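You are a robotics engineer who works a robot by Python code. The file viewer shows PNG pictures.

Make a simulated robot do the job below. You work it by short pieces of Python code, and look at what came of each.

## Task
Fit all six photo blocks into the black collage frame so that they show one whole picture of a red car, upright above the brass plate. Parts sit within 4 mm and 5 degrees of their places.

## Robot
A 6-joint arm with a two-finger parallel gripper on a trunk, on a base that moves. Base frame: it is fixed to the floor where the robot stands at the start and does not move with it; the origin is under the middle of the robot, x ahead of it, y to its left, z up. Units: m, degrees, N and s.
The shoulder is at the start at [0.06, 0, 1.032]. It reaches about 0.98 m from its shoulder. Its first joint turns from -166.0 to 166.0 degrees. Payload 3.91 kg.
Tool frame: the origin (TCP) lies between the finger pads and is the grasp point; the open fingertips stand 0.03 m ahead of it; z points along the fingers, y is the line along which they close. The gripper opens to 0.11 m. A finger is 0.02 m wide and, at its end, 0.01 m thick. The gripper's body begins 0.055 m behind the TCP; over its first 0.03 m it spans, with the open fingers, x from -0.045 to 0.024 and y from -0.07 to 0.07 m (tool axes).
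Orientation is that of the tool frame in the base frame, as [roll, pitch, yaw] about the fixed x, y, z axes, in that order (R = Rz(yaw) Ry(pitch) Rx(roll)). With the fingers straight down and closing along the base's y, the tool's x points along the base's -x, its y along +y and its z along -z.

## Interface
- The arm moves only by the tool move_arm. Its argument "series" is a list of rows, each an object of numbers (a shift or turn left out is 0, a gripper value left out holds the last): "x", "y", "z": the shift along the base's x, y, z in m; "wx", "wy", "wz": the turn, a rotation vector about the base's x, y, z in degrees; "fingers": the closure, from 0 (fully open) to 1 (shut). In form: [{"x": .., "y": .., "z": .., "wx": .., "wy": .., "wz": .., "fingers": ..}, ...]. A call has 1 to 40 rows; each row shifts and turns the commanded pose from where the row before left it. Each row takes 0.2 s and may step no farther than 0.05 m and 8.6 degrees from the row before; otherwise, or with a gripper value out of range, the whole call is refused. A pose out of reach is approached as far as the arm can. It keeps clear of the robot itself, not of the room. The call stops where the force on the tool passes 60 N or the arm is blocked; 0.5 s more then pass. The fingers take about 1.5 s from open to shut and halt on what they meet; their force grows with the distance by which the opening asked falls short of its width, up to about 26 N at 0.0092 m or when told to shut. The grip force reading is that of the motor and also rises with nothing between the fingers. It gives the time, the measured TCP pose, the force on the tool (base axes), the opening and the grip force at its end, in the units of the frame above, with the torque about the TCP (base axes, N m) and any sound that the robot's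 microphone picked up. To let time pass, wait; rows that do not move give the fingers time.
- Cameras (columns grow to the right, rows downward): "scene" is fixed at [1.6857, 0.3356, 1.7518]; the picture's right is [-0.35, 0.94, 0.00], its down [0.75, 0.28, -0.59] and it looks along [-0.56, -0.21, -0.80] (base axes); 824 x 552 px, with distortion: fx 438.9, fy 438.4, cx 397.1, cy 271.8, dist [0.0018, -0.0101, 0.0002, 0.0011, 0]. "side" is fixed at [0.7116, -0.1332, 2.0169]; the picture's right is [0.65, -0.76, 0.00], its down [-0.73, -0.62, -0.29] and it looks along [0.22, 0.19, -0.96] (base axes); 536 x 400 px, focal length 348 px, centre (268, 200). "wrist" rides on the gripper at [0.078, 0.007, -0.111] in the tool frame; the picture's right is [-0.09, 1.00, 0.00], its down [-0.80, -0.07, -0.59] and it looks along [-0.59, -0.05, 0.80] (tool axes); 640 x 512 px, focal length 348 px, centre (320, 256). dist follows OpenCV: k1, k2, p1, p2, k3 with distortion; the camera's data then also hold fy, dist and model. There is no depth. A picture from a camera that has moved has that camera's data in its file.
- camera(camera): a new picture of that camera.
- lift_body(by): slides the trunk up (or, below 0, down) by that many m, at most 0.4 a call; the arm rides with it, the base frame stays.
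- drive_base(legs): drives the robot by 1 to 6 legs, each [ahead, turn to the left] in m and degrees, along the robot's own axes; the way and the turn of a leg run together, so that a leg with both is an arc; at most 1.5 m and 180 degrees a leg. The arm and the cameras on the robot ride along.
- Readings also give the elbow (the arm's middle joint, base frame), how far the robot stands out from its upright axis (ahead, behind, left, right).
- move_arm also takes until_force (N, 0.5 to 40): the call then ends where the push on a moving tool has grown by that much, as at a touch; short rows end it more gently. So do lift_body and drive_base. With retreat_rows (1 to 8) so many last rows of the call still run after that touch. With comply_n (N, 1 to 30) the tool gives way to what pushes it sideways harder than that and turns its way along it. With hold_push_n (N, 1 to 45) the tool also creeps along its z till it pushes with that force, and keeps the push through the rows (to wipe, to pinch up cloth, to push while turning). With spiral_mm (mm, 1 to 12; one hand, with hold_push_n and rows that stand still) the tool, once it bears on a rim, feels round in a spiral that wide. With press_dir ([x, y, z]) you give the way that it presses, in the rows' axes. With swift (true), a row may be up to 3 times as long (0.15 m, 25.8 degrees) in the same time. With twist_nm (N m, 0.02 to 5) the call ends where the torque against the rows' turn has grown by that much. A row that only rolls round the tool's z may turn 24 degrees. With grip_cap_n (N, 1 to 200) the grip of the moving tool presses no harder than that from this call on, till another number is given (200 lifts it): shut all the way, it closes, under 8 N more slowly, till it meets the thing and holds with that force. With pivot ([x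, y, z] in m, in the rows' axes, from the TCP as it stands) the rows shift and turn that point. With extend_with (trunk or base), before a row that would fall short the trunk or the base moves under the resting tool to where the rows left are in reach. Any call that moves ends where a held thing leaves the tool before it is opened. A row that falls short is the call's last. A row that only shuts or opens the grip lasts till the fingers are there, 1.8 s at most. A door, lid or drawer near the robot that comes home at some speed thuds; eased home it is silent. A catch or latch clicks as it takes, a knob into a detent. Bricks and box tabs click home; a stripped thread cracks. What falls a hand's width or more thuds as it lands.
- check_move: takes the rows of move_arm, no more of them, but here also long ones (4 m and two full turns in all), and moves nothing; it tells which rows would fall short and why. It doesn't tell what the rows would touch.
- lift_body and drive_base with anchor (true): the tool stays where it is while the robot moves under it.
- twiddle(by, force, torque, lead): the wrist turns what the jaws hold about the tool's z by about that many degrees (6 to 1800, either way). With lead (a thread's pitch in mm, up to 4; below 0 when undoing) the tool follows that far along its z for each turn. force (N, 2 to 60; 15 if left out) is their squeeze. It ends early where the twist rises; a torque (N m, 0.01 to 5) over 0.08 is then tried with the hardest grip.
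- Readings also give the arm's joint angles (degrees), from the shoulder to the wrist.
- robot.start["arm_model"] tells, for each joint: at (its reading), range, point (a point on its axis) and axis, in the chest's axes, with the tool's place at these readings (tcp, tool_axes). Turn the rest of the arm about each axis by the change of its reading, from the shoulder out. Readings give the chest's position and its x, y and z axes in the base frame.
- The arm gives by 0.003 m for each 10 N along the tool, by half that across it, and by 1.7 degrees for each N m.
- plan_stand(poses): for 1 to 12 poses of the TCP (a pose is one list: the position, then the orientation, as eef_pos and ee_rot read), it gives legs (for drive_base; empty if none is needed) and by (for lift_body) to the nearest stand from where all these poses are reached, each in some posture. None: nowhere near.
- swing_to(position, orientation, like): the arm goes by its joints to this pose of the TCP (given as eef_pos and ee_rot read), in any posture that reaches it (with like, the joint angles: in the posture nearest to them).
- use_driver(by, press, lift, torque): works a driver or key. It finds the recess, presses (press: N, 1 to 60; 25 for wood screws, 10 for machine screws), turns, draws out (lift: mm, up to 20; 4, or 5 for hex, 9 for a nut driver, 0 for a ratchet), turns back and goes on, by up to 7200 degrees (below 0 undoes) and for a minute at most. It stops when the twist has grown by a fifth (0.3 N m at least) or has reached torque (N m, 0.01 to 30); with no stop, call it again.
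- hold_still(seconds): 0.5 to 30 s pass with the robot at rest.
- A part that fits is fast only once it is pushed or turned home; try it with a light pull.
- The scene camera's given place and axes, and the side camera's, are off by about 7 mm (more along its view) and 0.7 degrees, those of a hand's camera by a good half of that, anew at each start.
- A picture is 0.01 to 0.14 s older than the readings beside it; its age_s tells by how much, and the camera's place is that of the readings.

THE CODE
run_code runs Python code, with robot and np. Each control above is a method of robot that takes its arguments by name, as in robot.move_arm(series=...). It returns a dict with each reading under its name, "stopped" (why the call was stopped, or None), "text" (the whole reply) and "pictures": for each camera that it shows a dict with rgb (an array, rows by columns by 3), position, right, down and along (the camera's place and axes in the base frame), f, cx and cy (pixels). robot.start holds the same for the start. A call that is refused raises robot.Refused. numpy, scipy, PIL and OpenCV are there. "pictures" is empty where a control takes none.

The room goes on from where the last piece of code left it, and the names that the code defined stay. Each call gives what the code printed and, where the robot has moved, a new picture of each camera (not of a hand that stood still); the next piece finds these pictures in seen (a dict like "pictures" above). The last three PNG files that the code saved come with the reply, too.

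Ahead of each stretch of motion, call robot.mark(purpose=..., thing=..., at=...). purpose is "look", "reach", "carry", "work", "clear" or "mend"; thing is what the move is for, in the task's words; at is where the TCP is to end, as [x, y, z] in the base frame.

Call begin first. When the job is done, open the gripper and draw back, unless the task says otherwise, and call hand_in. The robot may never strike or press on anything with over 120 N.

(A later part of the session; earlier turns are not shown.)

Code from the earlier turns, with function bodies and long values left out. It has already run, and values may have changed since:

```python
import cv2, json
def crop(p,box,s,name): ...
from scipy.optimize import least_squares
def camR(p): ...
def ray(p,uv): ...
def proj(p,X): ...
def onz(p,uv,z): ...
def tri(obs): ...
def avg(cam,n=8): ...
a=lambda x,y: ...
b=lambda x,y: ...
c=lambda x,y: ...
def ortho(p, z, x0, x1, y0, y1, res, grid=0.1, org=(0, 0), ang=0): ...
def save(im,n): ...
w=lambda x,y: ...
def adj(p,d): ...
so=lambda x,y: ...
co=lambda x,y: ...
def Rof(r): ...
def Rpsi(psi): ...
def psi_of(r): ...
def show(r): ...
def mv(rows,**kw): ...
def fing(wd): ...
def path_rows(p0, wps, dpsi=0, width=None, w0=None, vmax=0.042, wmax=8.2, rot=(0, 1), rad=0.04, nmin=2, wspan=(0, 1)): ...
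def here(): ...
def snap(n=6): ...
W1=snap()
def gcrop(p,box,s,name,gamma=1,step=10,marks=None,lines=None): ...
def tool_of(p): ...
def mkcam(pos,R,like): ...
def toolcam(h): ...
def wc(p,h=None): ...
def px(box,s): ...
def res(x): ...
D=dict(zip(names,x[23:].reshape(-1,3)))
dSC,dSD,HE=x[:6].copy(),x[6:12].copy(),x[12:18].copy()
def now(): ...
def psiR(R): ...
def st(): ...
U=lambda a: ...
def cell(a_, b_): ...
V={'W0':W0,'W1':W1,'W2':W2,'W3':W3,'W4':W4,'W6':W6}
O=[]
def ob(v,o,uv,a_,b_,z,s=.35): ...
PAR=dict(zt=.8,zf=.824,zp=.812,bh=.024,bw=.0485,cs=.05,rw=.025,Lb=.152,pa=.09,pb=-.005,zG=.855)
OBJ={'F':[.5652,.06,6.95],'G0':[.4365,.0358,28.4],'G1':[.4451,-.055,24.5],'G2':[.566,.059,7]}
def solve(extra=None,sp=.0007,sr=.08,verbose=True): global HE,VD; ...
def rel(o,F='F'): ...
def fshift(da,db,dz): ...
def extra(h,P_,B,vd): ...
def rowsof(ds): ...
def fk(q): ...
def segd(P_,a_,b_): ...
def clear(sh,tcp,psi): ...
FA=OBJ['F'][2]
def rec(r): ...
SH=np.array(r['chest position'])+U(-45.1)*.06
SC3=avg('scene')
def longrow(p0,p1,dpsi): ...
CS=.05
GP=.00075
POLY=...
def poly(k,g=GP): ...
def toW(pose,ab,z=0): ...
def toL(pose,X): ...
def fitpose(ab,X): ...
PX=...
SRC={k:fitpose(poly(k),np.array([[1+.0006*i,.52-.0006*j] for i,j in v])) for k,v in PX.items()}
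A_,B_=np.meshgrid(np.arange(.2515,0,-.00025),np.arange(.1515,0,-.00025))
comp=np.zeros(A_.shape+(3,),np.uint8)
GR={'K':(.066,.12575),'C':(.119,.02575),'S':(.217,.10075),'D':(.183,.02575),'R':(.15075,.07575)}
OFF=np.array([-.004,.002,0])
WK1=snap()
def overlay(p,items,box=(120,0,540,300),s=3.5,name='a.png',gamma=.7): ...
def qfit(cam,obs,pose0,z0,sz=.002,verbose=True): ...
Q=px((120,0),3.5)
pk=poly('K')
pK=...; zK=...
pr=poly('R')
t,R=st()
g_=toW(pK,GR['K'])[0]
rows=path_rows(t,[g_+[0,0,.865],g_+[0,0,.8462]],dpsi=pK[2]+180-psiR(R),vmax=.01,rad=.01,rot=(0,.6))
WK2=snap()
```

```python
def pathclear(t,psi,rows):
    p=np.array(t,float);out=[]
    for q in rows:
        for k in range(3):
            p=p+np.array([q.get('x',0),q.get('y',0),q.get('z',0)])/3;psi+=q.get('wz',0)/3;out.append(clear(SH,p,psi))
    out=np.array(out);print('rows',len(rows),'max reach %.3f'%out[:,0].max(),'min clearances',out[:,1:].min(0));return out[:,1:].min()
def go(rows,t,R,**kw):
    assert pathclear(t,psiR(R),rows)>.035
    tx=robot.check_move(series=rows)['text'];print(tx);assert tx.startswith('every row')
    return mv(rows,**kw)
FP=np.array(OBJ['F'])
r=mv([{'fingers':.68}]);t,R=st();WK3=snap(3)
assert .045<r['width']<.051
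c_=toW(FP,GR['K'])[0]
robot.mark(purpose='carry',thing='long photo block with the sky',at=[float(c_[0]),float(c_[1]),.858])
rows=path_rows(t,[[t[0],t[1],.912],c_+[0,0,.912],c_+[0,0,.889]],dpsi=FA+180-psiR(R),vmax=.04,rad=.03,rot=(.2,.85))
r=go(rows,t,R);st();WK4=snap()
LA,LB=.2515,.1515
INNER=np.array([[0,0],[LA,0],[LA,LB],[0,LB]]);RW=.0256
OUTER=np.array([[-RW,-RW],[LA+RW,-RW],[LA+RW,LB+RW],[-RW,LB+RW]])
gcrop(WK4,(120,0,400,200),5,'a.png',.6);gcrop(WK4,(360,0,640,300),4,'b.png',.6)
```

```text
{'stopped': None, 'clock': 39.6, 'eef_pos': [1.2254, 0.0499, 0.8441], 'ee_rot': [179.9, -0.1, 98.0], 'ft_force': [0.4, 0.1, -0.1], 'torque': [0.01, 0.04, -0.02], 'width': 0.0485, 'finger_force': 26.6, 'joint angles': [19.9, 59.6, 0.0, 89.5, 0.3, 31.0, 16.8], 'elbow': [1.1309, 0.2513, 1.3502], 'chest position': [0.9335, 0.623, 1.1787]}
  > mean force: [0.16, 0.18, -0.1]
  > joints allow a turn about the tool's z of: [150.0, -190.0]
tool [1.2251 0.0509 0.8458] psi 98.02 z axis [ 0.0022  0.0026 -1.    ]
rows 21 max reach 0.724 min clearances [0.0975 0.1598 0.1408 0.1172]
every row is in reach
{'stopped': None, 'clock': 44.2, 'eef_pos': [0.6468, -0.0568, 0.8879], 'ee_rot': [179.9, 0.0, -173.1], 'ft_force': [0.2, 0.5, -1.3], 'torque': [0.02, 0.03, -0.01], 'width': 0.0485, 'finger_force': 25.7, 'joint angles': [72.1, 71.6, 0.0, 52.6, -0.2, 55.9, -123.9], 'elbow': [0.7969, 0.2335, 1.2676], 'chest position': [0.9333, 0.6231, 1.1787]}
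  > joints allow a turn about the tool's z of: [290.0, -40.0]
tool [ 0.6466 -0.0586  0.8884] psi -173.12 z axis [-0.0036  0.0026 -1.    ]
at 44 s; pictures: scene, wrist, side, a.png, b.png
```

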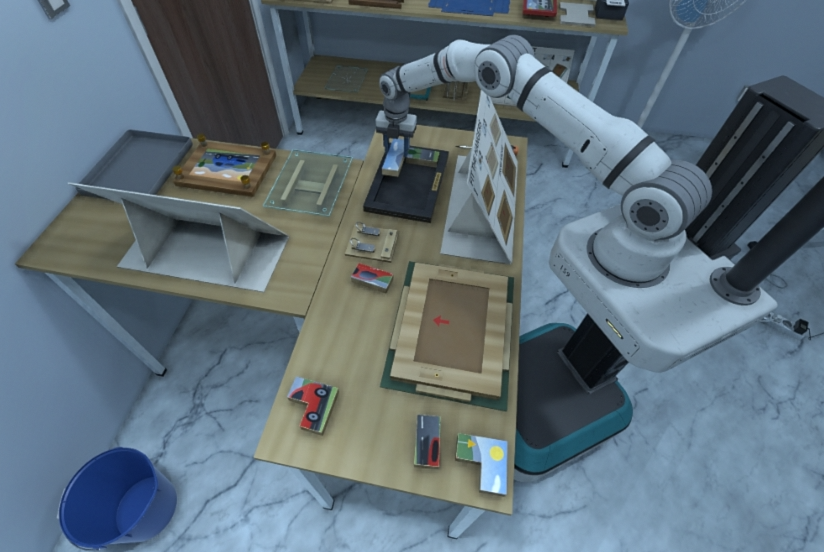

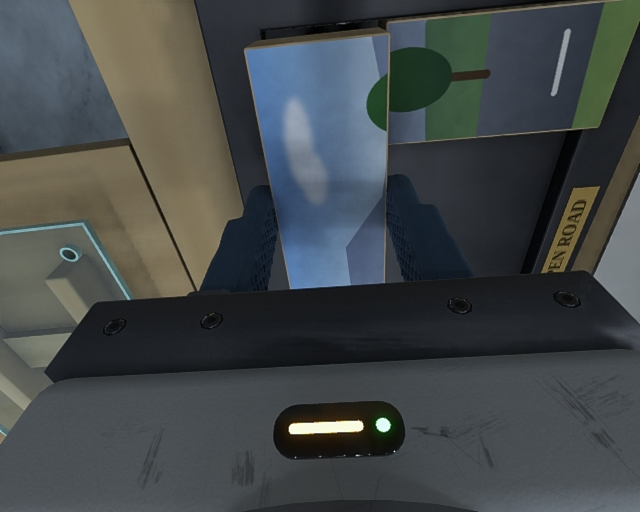

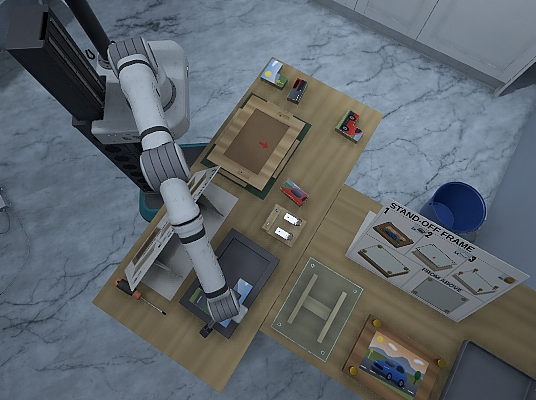

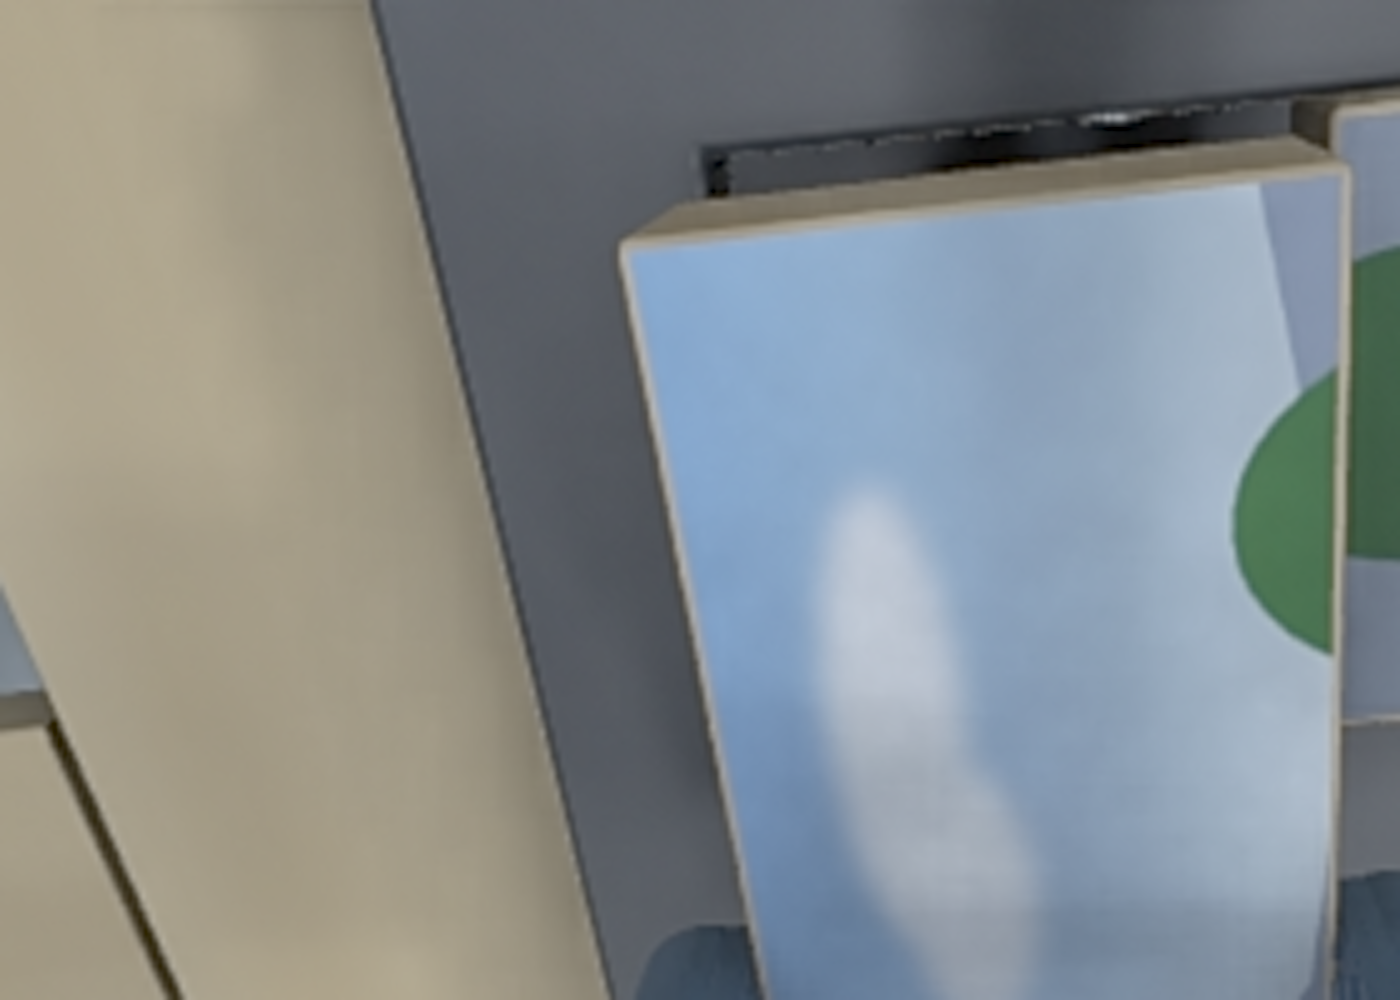

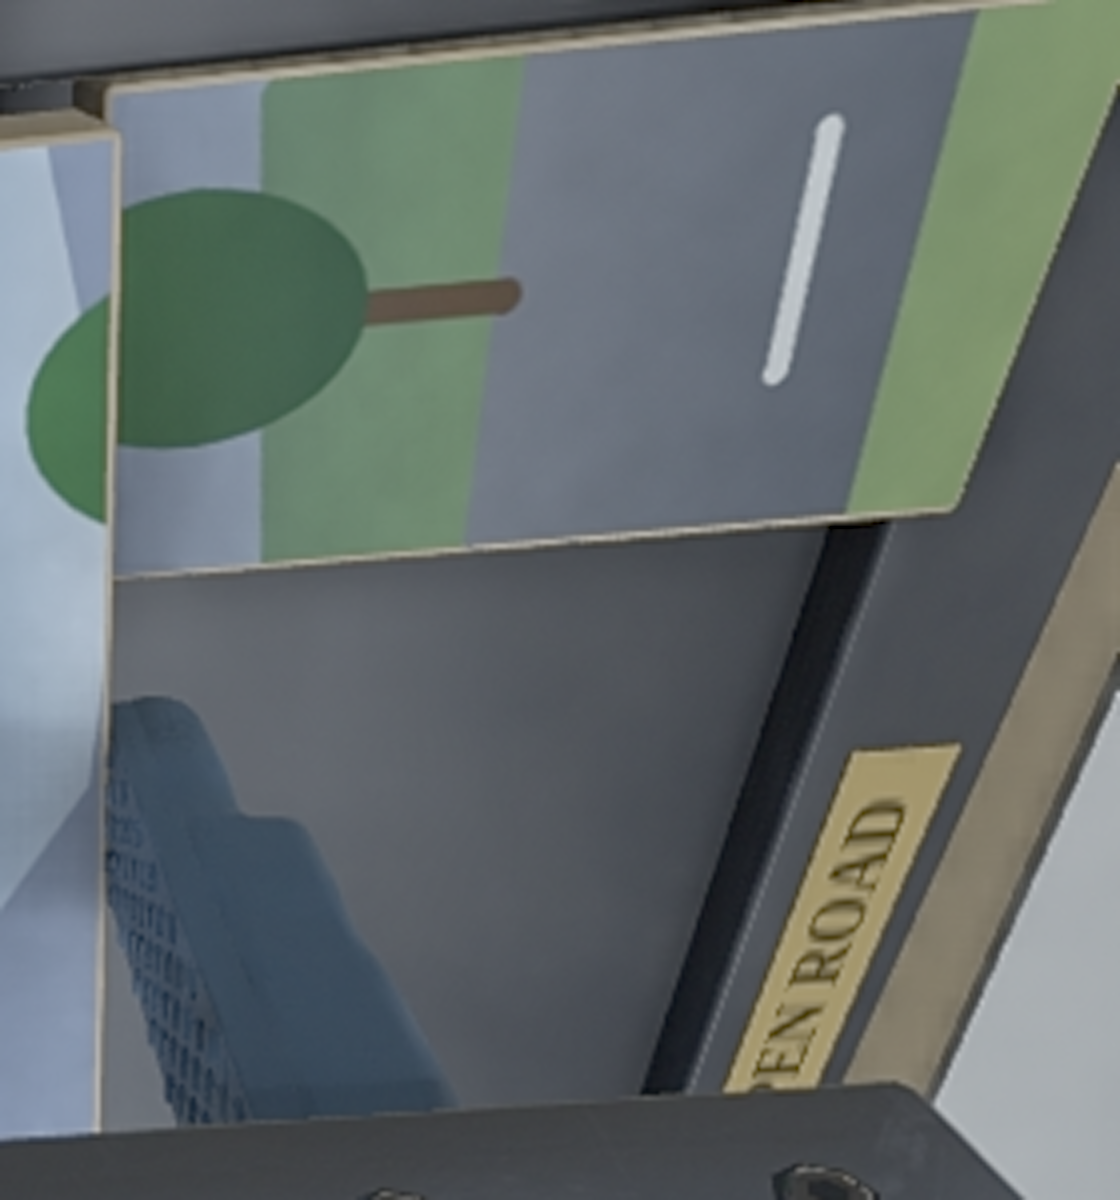

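```python
Qa=px((120,0),5);Qb=px((360,0),4)
V['K4']=WK4;V['K1']=WK1;V['K2']=WK2;OBJ['F2']=list(OBJ['F']);OBJ['GP']=list(OBJ['F']);PAR['zK']=.866;PAR['pb2']=-.02
OBJ['K4']=list(toW(FP,[0,.1])[0][:2])+[FA];OBJ['K1']=list(toW(pK,pk[0])[0][:2])+[pK[2]]
v='K4'
ob(v,'F2',Qa(709,155),'0','Lb','zf');ob(v,'F2',Qa(1230,106),'0',None,'zf');ob(v,'F2',Qa(371,10),None,'Lb+rw','zf');ob(v,'F2',Qa(606,990),None,'Lb+rw','zf')
ob(v,'F2',Qb(849,749),'pa','pb','zf+.001');ob(v,'F2',Qb(963,742),'pa','pb2','zf+.001');ob(v,'F2',Qb(723,1090),None,'pb','zf+.001');ob(v,'F2',Qb(817,1085),None,'pb2','zf+.001')
ob(v,'F2',Qb(891,527),None,'0','zf-.0005');ob(v,'F2',Qb(690,1090),None,'0','zf-.0005');ob(v,'F2',Qb(827,530),None,'0','zp');ob(v,'F2',Qb(642,1090),None,'0','zp')
ob(v,'F2',Qb(1112,470),None,'-rw','zf-.0005');ob(v,'F2',Qb(845,1080),None,'-rw','zf-.0005')
ob(v,'GP',Qb(105,87),'0','bw+cs','zp+bh');ob(v,'GP',Qb(958,512),'bw','0','zp+bh');ob(v,'GP',Qb(120,581),'bw',None,'zp+bh');ob(v,'GP',Qb(1112,100),None,'0','zp+bh');ob(v,'GP',Qb(900,9),'0',None,'zp+bh')
def obrect(v,o,z,L,Q):
    for uv,(a_,b_) in zip(L,(('0','bw'),('0','0'),(None,'0'),(None,'bw'))): ob(v,o,Q(*uv),a_,b_,z)
obrect('K1','K1','zt+bh',[(476,115),(882,74),(877,990),(618,1005)],Q)
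obrect('K2','K1','zt+bh',[(447,165),(962,117),(928,990),(597,1008)],Q)
ob(v,'K4',Qa(618,243),'0','bw','zK');ob(v,'K4',Qa(1353,164),'0','0','zK');ob(v,'K4',Qa(762,990),None,'bw','zK');ob(v,'K4',Qb(101,1128),None,'0','zK')
tk3=tool_of(WK3)[0];tk4=tool_of(WK4)[0];extra0=extra
def extra(h,P_,B,vd): return extra0(h,P_,B,vd)+[(P_['zK']-(P_['zt']+P_['bh']+tk4[2]+vd['K4'][2]-tk3[2]))/.0007,(P_['zp']-P_['zt']-.0122)/.0006]
solve(extra);print('G',rel('GP','F2')*[1000,1000,1],'K',rel('K4','F2')*[1000,1000,1])
```

```text
cost 58.85159812479219 232 HE [-0.0053 -0.0044 -0.0004  0.0025  0.0006 -0.0011] [0.0004 0.0004 0.0005 0.002  0.0017 0.0026]
{'zt': (np.float64(0.7997), np.float64(0.0007)), 'zf': (np.float64(0.823), np.float64(0.0007)), 'zp': (np.float64(0.8125), np.float64(0.0007)), 'bh': (np.float64(0.0232), np.float64(0.0004)), 'bw': (np.float64(0.0485), np.float64(0.0001)), 'cs': (np.float64(0.0498), np.float64(0.0002)), 'rw': (np.float64(0.0256), np.float64(0.0001)), 'Lb': (np.float64(0.1509), np.float64(0.0004)), 'pa': (np.float64(0.0851), np.float64(0.0003)), 'pb': (np.float64(-0.0054), np.float64(0.0001)), 'zG': (np.float64(0.8533), np.float64(0.0009)), 'zG3': (np.float64(0.838), np.float64(0.0008)), 'zK': (np.float64(0.8651), np.float64(0.0008)), 'pb2': (np.float64(-0.0201), np.float64(0.0002))}
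F [0.5673 0.0583 6.6833]
G0 [ 0.4376  0.0357 28.214 ]
G1 [ 0.4444 -0.055  24.3471]
G2 [0.5659 0.0586 7.2475]
G3 [0.5696 0.0557 6.6976]
F2 [0.5679 0.0601 6.6779]
GP [0.5688 0.0586 6.6488]
K4 [ 0.5819 -0.042   7.1932]
K1 [  1.241    0.1157 -81.7704]
W0 [-0.0002  0.      0.0005  0.0004  0.      0.0002]
W1 [ 0.0008  0.0002  0.0015 -0.0004 -0.0008  0.0005]
W2 [ 0.0004 -0.0007  0.0003 -0.0008 -0.0003  0.0004]
W3 [-0.0006  0.0004  0.0003  0.0004  0.0005  0.0004]
W4 [ 0.0003  0.0006  0.0003  0.0004  0.0004 -0.0002]
W6 [-0.0005  0.0007 -0.001   0.0008  0.0005 -0.0007]
W7 [-0.0001 -0.0017 -0.0004 -0.0004  0.0003 -0.0002]
K4 [ 0.      0.     -0.0009  0.0004  0.0001 -0.    ]
K1 [-0.0003 -0.0001  0.      0.0001  0.0002 -0.0003]
K2 [ 0.0003  0.0001  0.0001 -0.0001 -0.0001  0.0003]
[('W7', 'G3', 'bw', 'zG3', np.float64(0.44), np.float64(2.1)), ('K4', 'F2', '0', 'zf-.0005', np.float64(-1.05), np.float64(-5.3)), ('K4', 'F2', '0', 'zf-.0005', np.float64(-0.94), np.float64(-3.3))]
G [ 0.6359  1.5128 -0.0291] K [  1.9849 102.9786   0.5153]
at 44 s; pictures: none, as the robot has not moved
```

```python
for i,o_ in enumerate(O):
    if o_[0]=='K4' and o_[4]=='0' and o_[5]=='zf-.0005': O[i]=o_[:4]+('-.001','zf',o_[6])
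    if o_[0]=='W4' and o_[4]=='Lb' and o_[5]=='zf-.0005': O[i]=o_[:4]+('Lb+.0005','zf',o_[6])
solve(extra,verbose=False);print({k:round(float(v),4) for k,v in PAR.items()});print('G',rel('GP','F2')*[1000,1000,1],'K',rel('K4','F2')*[1000,1000,1])
FP=np.array(OBJ['F2']);FA=FP[2]
gl=np.array([.0645,.02425]);cur=toL(FP,toW(OBJ['K4'],gl))[0];want=gl+[.0017,PAR['Lb']-.0485-.0013];dl=want-cur;dth=FA-OBJ['K4'][2];print(dl,dth)
t,R=st()
rows=path_rows(t,[t+fshift(*dl,-.004),t+fshift(*dl,-.026)],dpsi=dth,vmax=.005,rad=.003,rot=(0,.35))
r=mv(rows,until_force=4);st();WK5=snap()
gcrop(WK5,(150,0,470,220),5,'a.png',.6)
```

```text
{'zt': 0.7998, 'zf': 0.8228, 'zp': 0.8128, 'bh': 0.0231, 'bw': 0.0485, 'cs': 0.0497, 'rw': 0.0257, 'Lb': 0.1506, 'pa': 0.0853, 'pb': -0.0055, 'zG': 0.8535, 'zG3': 0.8381, 'zK': 0.8652, 'pb2': -0.0204}
G [ 0.6413  1.4019 -0.0428] K [  1.9935 102.6888   0.4967]
[-0.0005 -0.0013] -0.4966731802486004
tool [ 0.6466 -0.0586  0.8884] psi -173.12 z axis [-0.0036  0.0026 -1.    ]
{'stopped': None, 'clock': 46.0, 'eef_pos': [0.6441, -0.0561, 0.8611], 'ee_rot': [179.9, -0.1, -173.6], 'ft_force': [0.3, -0.2, 0.4], 'torque': [0.01, 0.02, -0.02], 'width': 0.0485, 'finger_force': 26.0, 'joint angles': [72.3, 74.2, 0.0, 51.3, -0.2, 54.5, -123.6], 'elbow': [0.7948, 0.2313, 1.2513], 'chest position': [0.9333, 0.623, 1.1787]}
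  > joints allow a turn about the tool's z of: [290.0, -40.0]
tool [ 0.6449 -0.0582  0.8617] psi -173.67 z axis [-0.0037  0.0032 -1.    ]
at 46 s; pictures: scene, wrist, side, a.png
```

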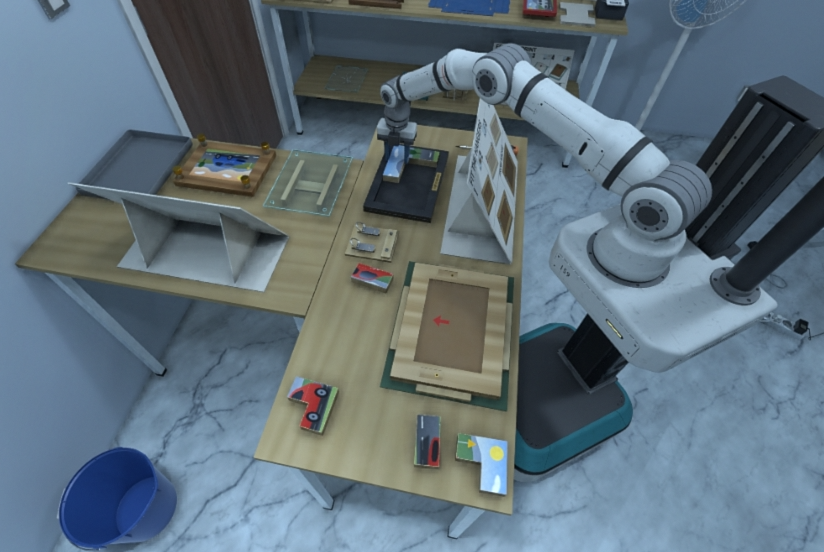

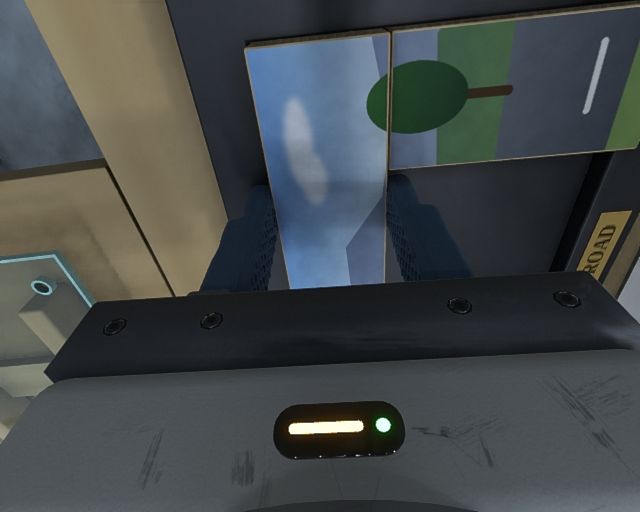

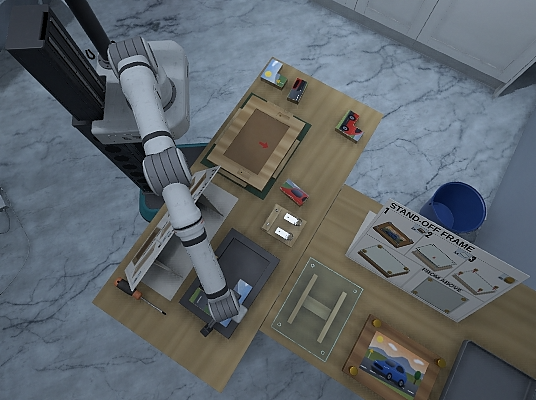

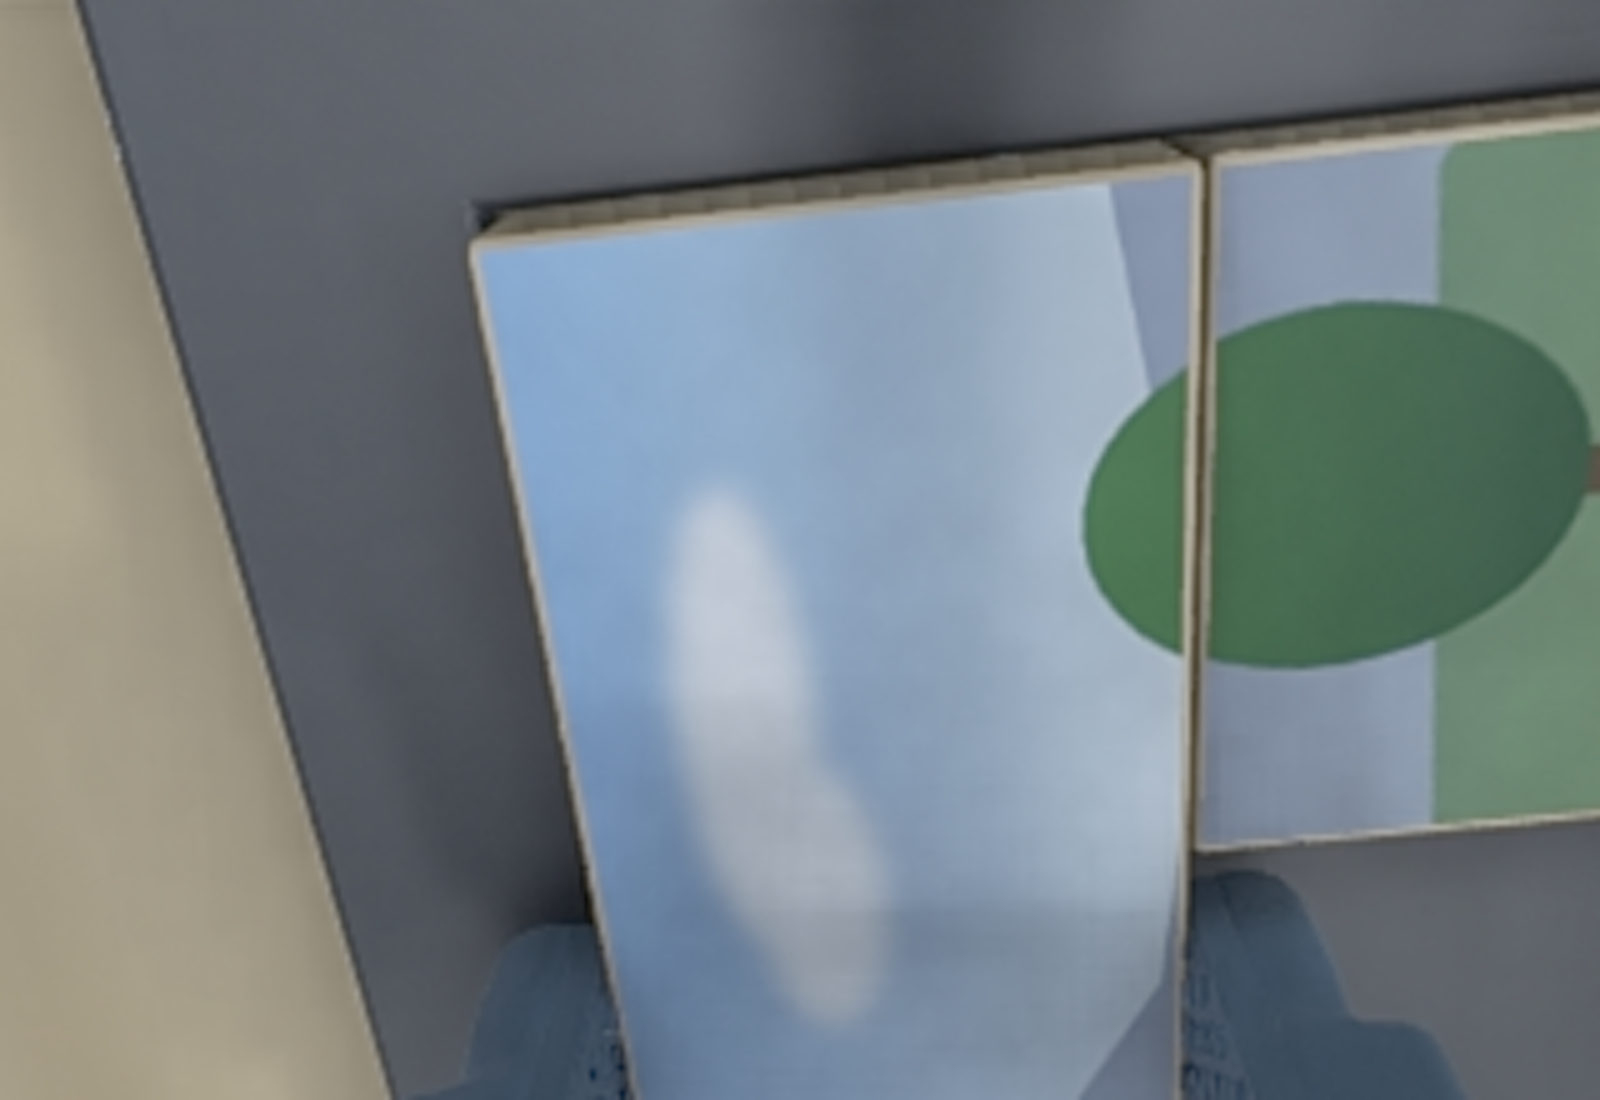

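```python
Qc=px((150,0),5);v='K5';V[v]=WK5;OBJ['K5']=list(OBJ['K4']);PAR['zK5']=PAR['zK']-.0265
ob(v,'F2',Qc(477,213),'0','Lb','zf',.7);ob(v,'F2',Qc(77,10),None,'Lb+rw','zf');ob(v,'F2',Qc(388,1090),None,'Lb+rw','zf')
ob(v,'F2',(601.7,211.8),'pa','pb','zf+.001',.8)
ob(v,'GP',Qc(1211,157),'0','bw+cs','zp+bh');ob(v,'GP',Qc(1196,855),'bw','bw+cs','zp+bh');ob(v,'GP',Qc(1590,819),'bw',None,'zp+bh');ob(v,'GP',Qc(1590,115),'0',None,'zp+bh')
for o_ in list(O):
    if o_[1]=='K4': ob(v,'K5',o_[2],o_[3],o_[4],'zK5',o_[6])
tk5=tool_of(WK5)[0];extra1=extra
def extra(h,P_,B,vd): return extra1(h,P_,B,vd)+[(P_['zK']-tk4[2]-vd['K4'][2]-(P_['zK5']-tk5[2]-vd['K5'][2]))/.0001]
solve(extra,verbose=False);print({k:round(float(v),4) for k,v in PAR.items()});print('G',rel('GP','F2')*[1000,1000,1],'K',rel('K4','F2')*[1000,1000,1],rel('K5','F2')*[1000,1000,1])
```

```text
{'zt': 0.7998, 'zf': 0.8229, 'zp': 0.813, 'bh': 0.0231, 'bw': 0.0486, 'cs': 0.0497, 'rw': 0.0257, 'Lb': 0.1507, 'pa': 0.0852, 'pb': -0.0055, 'zG': 0.8534, 'zG3': 0.8381, 'zK': 0.8654, 'pb2': -0.0204, 'zK5': 0.8386}
G [0.5439 1.4689 0.0228] K [  1.9939 102.6697   0.5182] [  0.679  100.6505  -0.0559]
at 46 s; pictures: none, as the robot has not moved
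```

```python
r=mv(rowsof([fshift(0,.0009,-.0012),[0,0,-.001],[0,0,-.001],[0,0,-.001],[0,0,-.001]]),until_force=3);st();WK6=snap()
gcrop(WK6,(150,0,470,220),5,'a.png',.6)
```

```text
{'stopped': "stopped in row 3: the force on the tool changed by as much as was asked; the commanded pose now lies on the row's line, as far along as the tool got", 'clock': 47.2, 'eef_pos': [0.6457, -0.0572, 0.86], 'ee_rot': [179.8, -0.1, -173.6], 'ft_force': [-0.9, 0.1, -1.0], 'torque': [-0.02, -0.03, -0.07], 'width': 0.0485, 'finger_force': 25.6, 'joint angles': [72.3, 74.5, 0.0, 50.8, -0.2, 54.7, -123.5], 'elbow': [0.7926, 0.2293, 1.2472], 'chest position': [0.9333, 0.623, 1.1786]}
  > joints allow a turn about the tool's z of: [290.0, -40.0]
  > stopped in row 3: the force on the tool changed by as much as was asked; the commanded pose now lies on the row's line, as far along as the tool got
tool [ 0.6433 -0.0592  0.8608] psi -173.68 z axis [-0.003   0.0025 -1.    ]
at 47 s; pictures: scene, wrist, side, a.png
```

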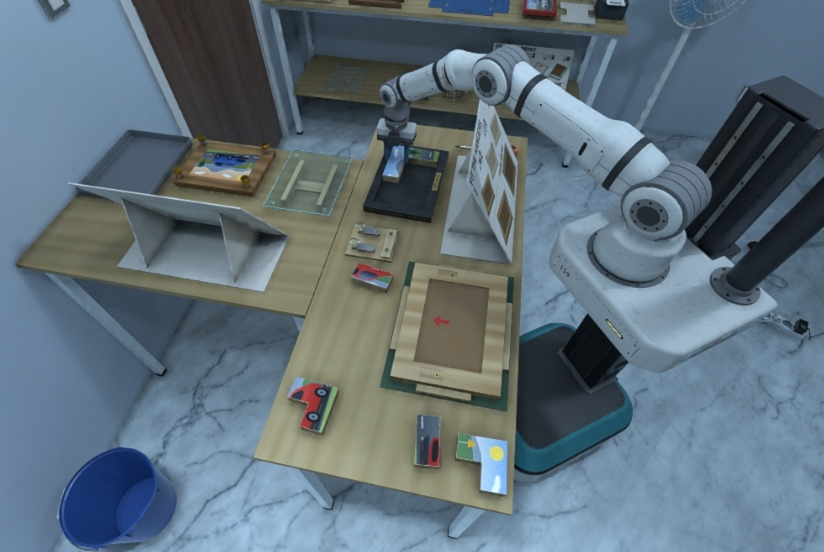

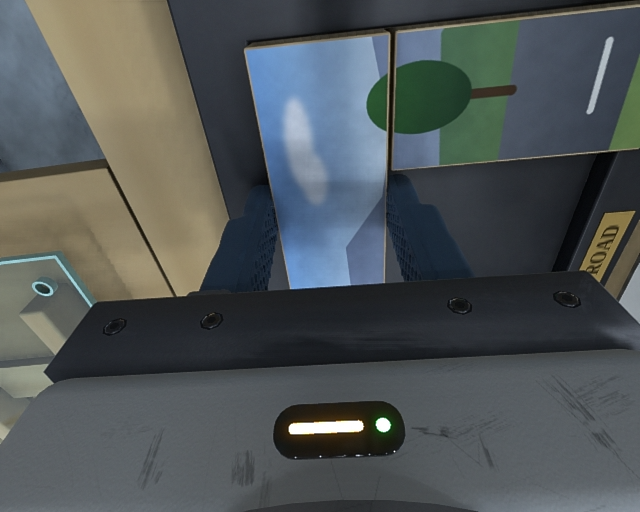

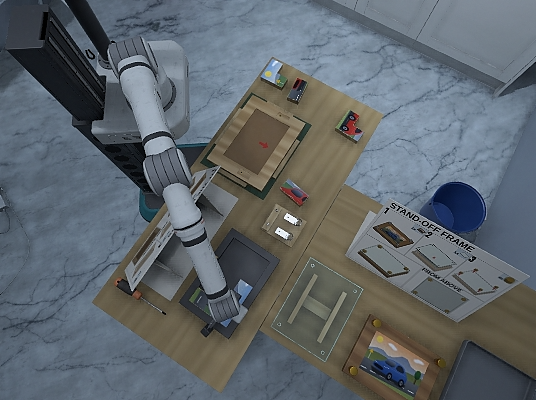

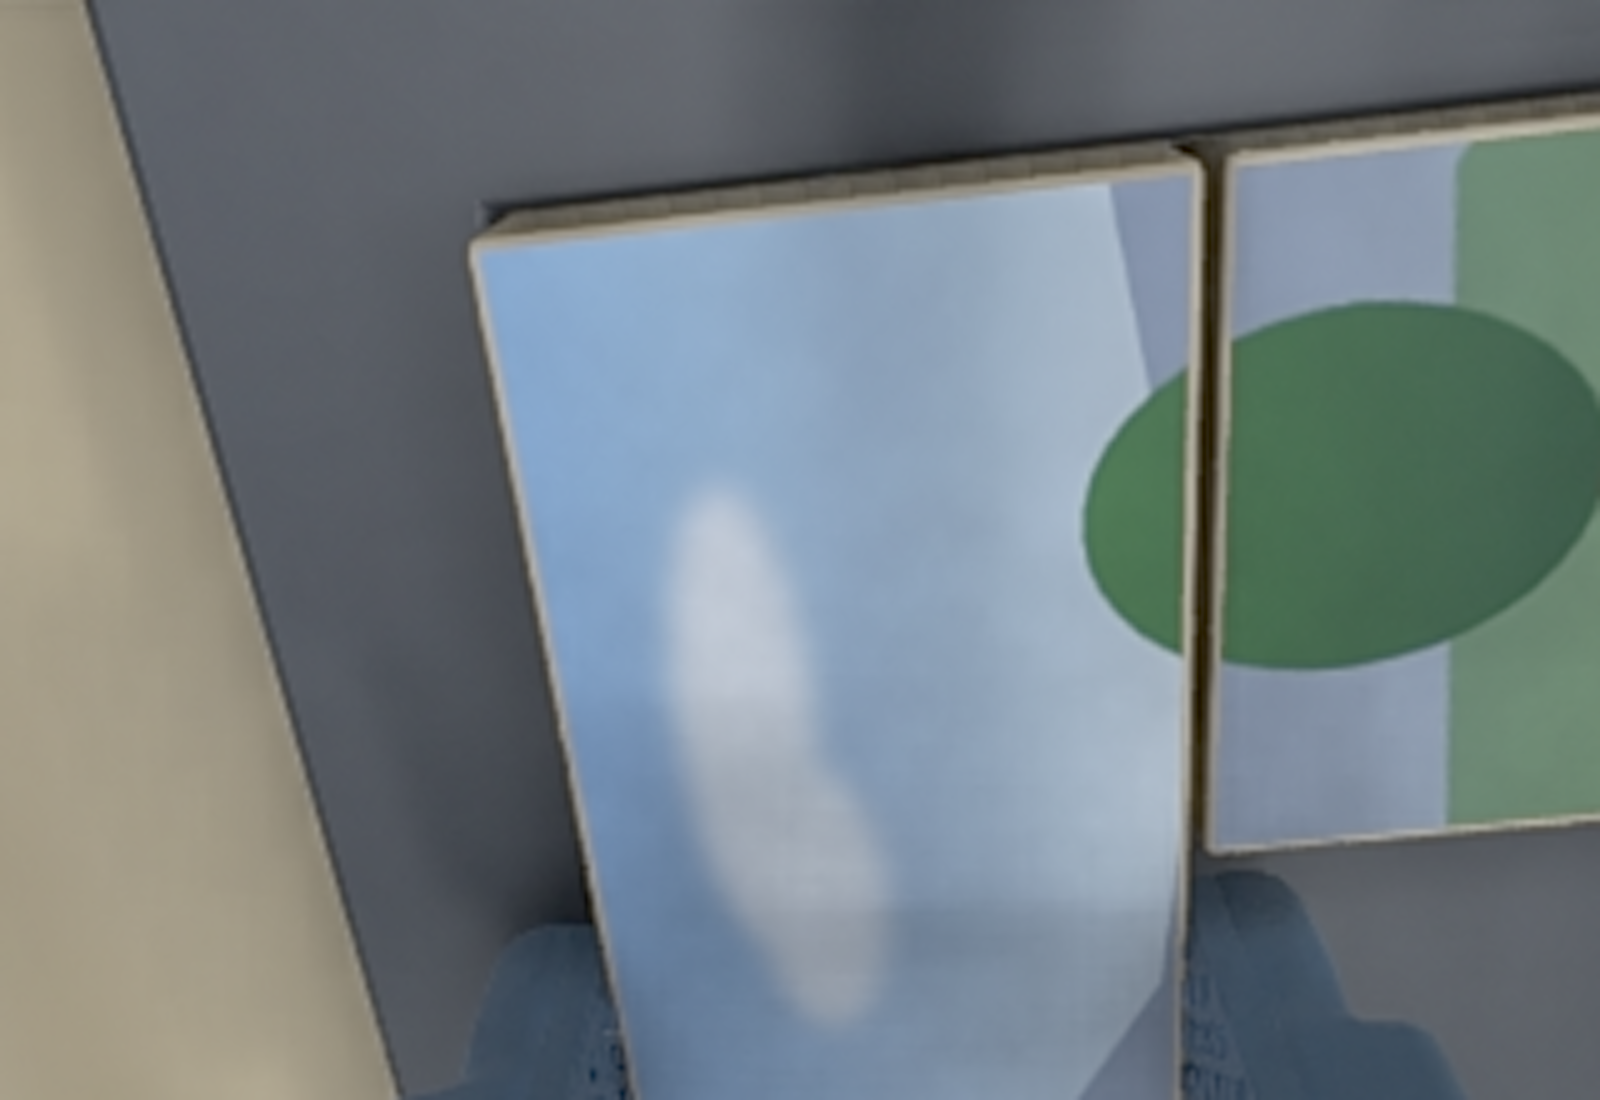

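```python
def wrap(a): return (a+180)%360-180
def release(thing,width=.074,up=.035):
    t,R=now();robot.mark(purpose='clear',thing=thing,at=[float(t[0]),float(t[1]),float(t[2]+up)])
    return mv([{'fingers':fing(width)},{'z':up*.25},{'z':up*.4},{'z':up*.35}])
r=release('long photo block with the sky');WK7=snap()
GR['C']=(.116,.02575);OFF=np.array([-.003,-.001,0])
g_=toW(SRC['C'],GR['C'])[0]+OFF
robot.mark(purpose='reach',thing='L-shaped photo block with the wheels',at=[float(g_[0]),float(g_[1]),.846])
t,R=st()
rows=path_rows(t,[t+[.08,.01,.02],g_+[-.06,-.008,.912],g_+[0,0,.885]],dpsi=wrap(SRC['C'][2]+180-psiR(R)),vmax=.047,rad=.05)
r=go(rows,t,R);st();WC1=snap()
overlay(WC1,[(SRC['C']+OFF,poly('C'),.823)])
gcrop(WK7,(150,0,640,300),3,'b.png',.6)
```

```text
{'stopped': None, 'clock': 49.0, 'eef_pos': [0.6452, -0.0573, 0.8954], 'ee_rot': [179.8, -0.1, -173.6], 'ft_force': [0.7, 0.1, 0.6], 'torque': [0.0, 0.0, 0.0], 'width': 0.0745, 'finger_force': 0.0, 'joint angles': [72.2, 70.7, 0.0, 53.0, -0.2, 56.4, -123.4], 'elbow': [0.8002, 0.2327, 1.2748], 'chest position': [0.9332, 0.6229, 1.1786]}
  > joints allow a turn about the tool's z of: [290.0, -40.0]
tool [ 0.6456 -0.0578  0.8969] psi -173.65 z axis [-0.0026  0.0039 -1.    ]
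rows 22 max reach 0.722 min clearances [0.1032 0.1677 0.1414 0.1976]
every row is in reach
{'stopped': None, 'clock': 53.8, 'eef_pos': [1.454, 0.0631, 0.8843], 'ee_rot': [179.9, -0.2, -175.3], 'ft_force': [0.0, -0.1, 0.8], 'torque': [-0.03, 0.04, -0.01], 'width': 0.0745, 'finger_force': 0.1, 'joint angles': [2.3, 69.6, 0.0, 57.3, 0.0, 53.4, -52.0], 'elbow': [1.2365, 0.2963, 1.2828], 'chest position': [0.9336, 0.6229, 1.1787]}
  > joints allow a turn about the tool's z of: [220.0, -120.0]
tool [1.453  0.0622 0.8852] psi -175.33 z axis [-0.0054  0.0043 -1.    ]
at 54 s; pictures: scene, wrist, side, a.png, b.png
```

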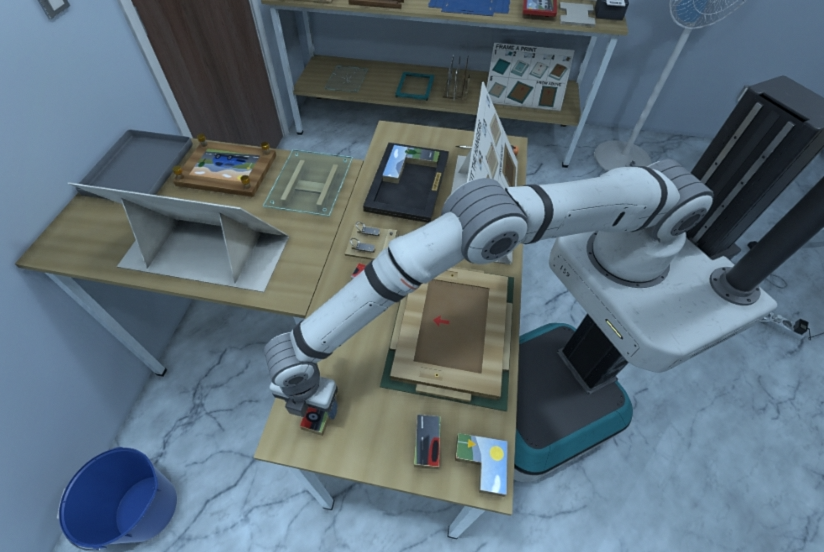

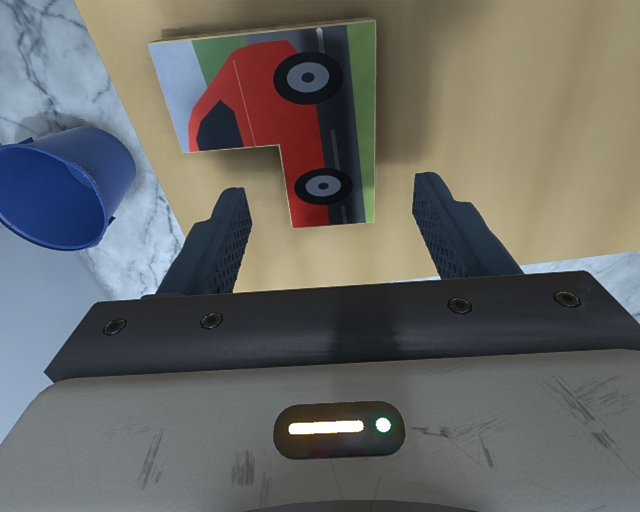

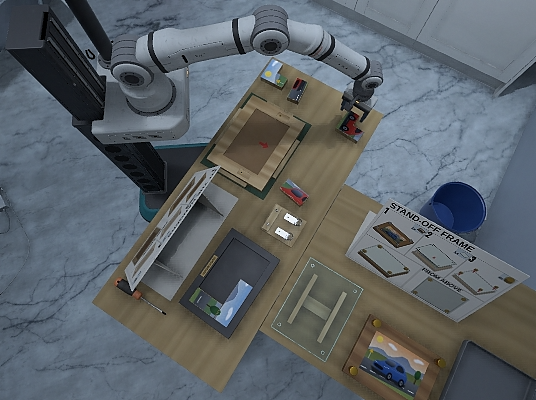

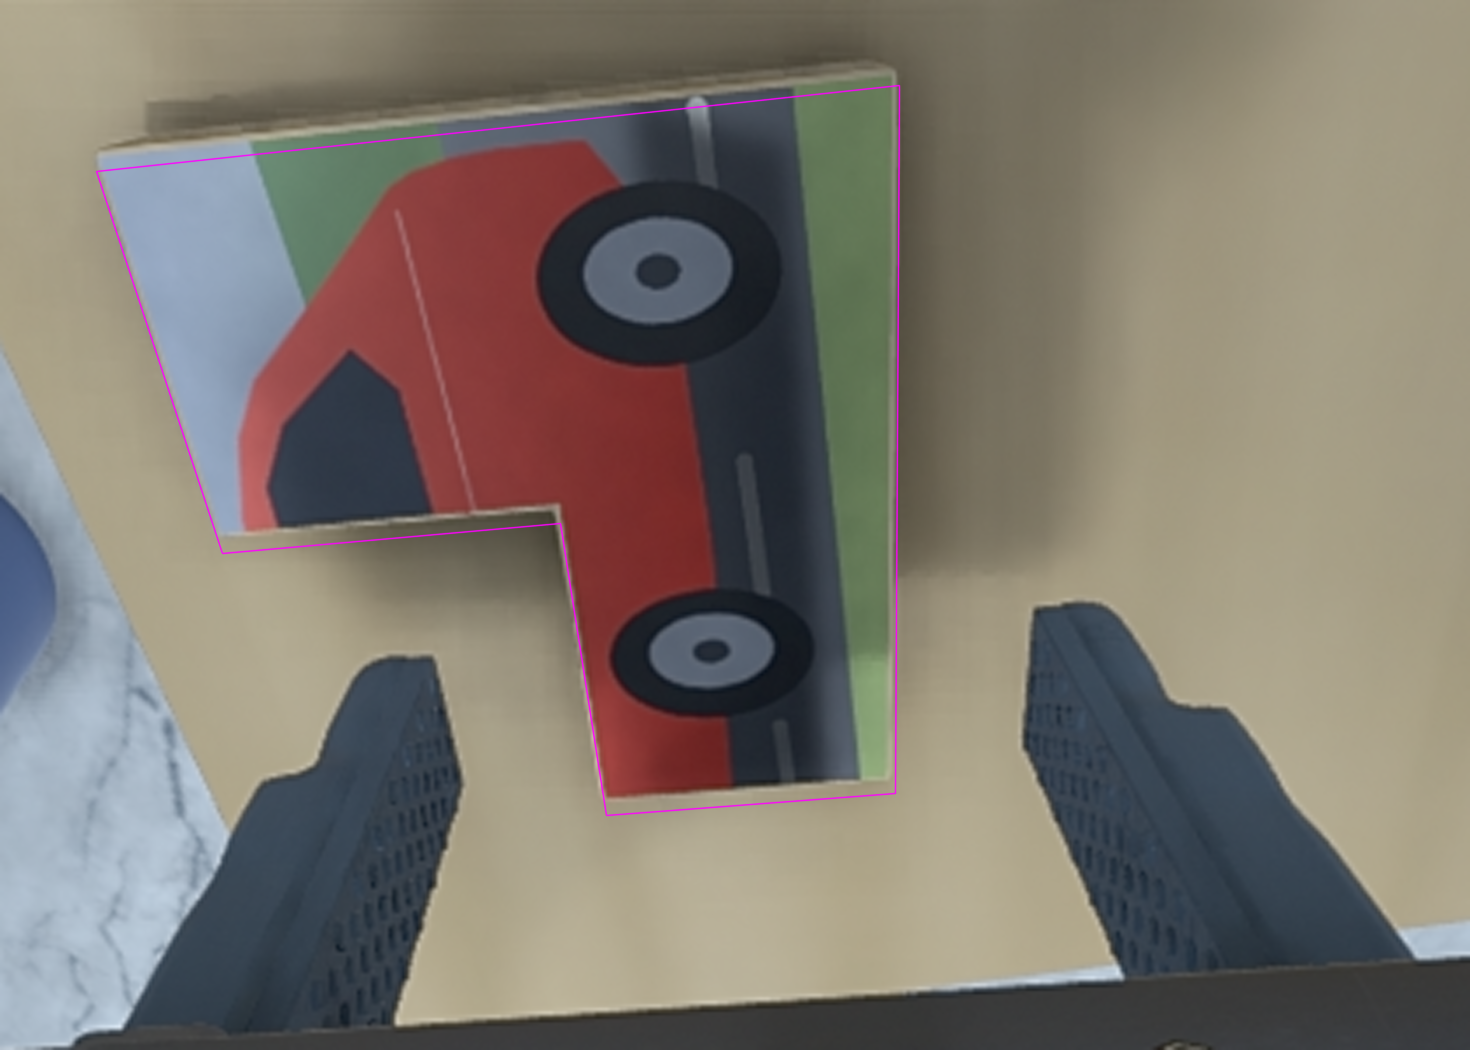

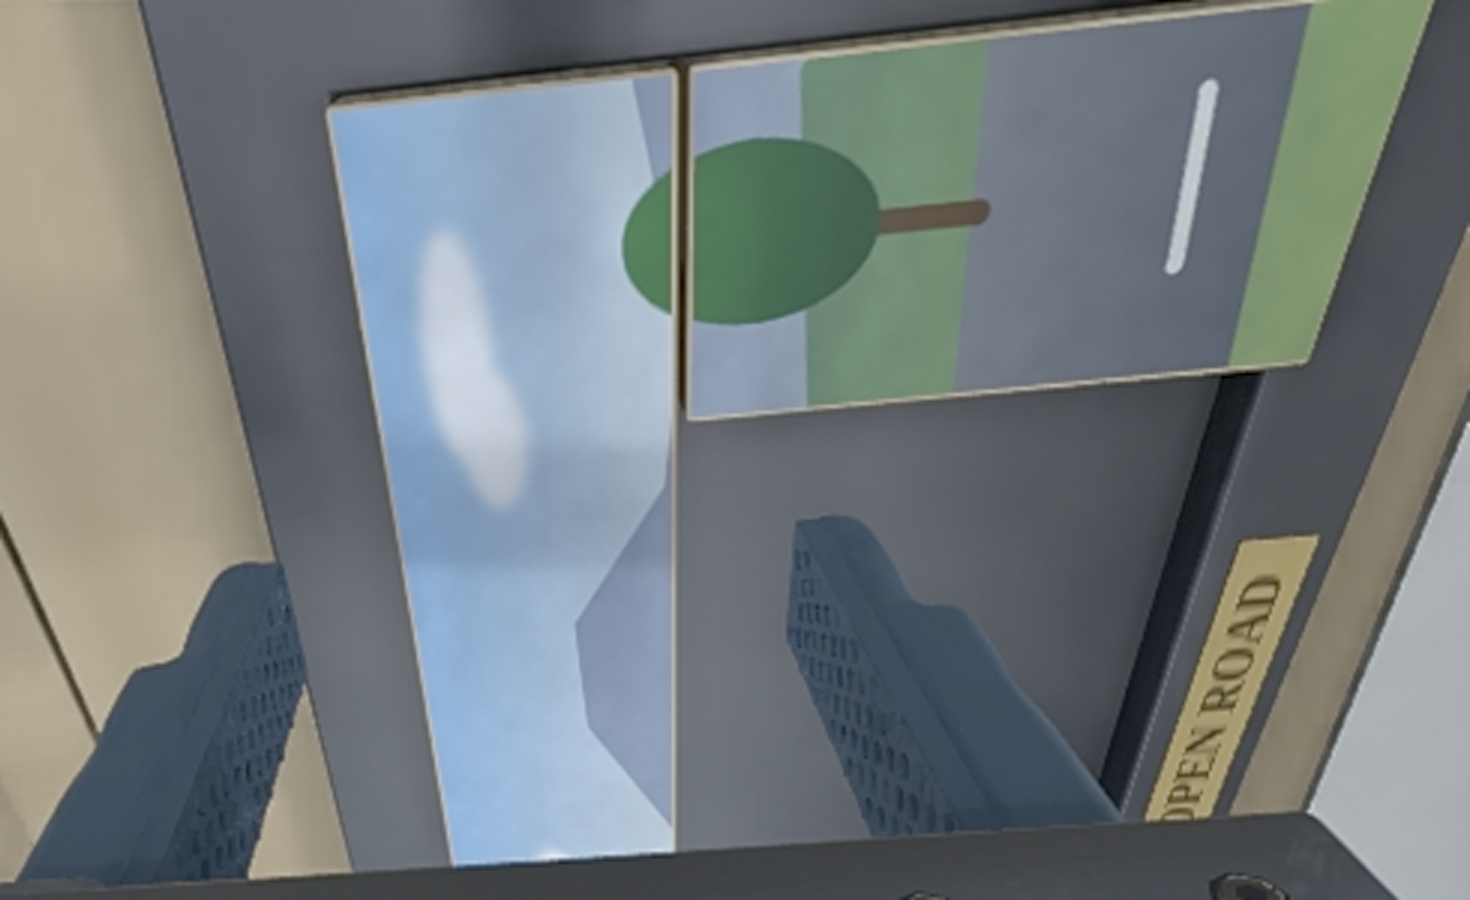

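```python
pc=poly('C')
pC,zC=qfit(wc(WC1),[(Q(*uv),*ab) for uv,ab in zip([(898,70),(894,780),(602,800),(559,510),(220,538),(94,152)],pc)],SRC['C'],.823)
HUB=toL(pC,onz(wc(WC1),[Q(658,271),Q(711,651)],zC));print(HUB)
def down_to(k,pose,z,dpsi_off=180):
    t,R=st();g_=toW(pose,GR[k])[0];print('correction',(g_-t)[:2])
    rows=path_rows(t,[g_+[0,0,.865],g_+[0,0,z]],dpsi=wrap(pose[2]+dpsi_off-psiR(R)),vmax=.01,rad=.01,rot=(0,.6))
    r=mv(rows,until_force=6);st();return r
r=down_to('C',pC,.845);WC2=snap()
overlay(WC2,[(pC,pc,zC)],box=(60,0,480,300))
```

```text
pose [1.3354 0.0792 4.6071] z 0.8216 res mm [ 0.12 -0.09 -0.08 -0.25 -0.42  0.28  0.32 -0.13  0.1   0.09 -0.04  0.1 ]
[[0.0706 0.0322]
 [0.1242 0.0297]]
tool [1.453  0.0622 0.8852] psi -175.33 z axis [-0.0054  0.0043 -1.    ]
correction [0.0001 0.0007]
{'stopped': None, 'clock': 56.0, 'eef_pos': [1.4545, 0.0646, 0.8453], 'ee_rot': [179.9, -0.2, -175.3], 'ft_force': [0.4, -0.9, -0.6], 'torque': [-0.04, -0.01, 0.01], 'width': 0.0745, 'finger_force': 0.1, 'joint angles': [2.2, 73.5, 0.0, 55.6, 0.0, 51.2, -51.9], 'elbow': [1.2451, 0.2913, 1.2544], 'chest position': [0.9336, 0.6229, 1.1787]}
  > joints allow a turn about the tool's z of: [220.0, -120.0]
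tool [1.4535 0.0635 0.8464] psi -175.20 z axis [-0.0059  0.0042 -1.    ]
at 56 s; pictures: scene, wrist, side, a.png
```

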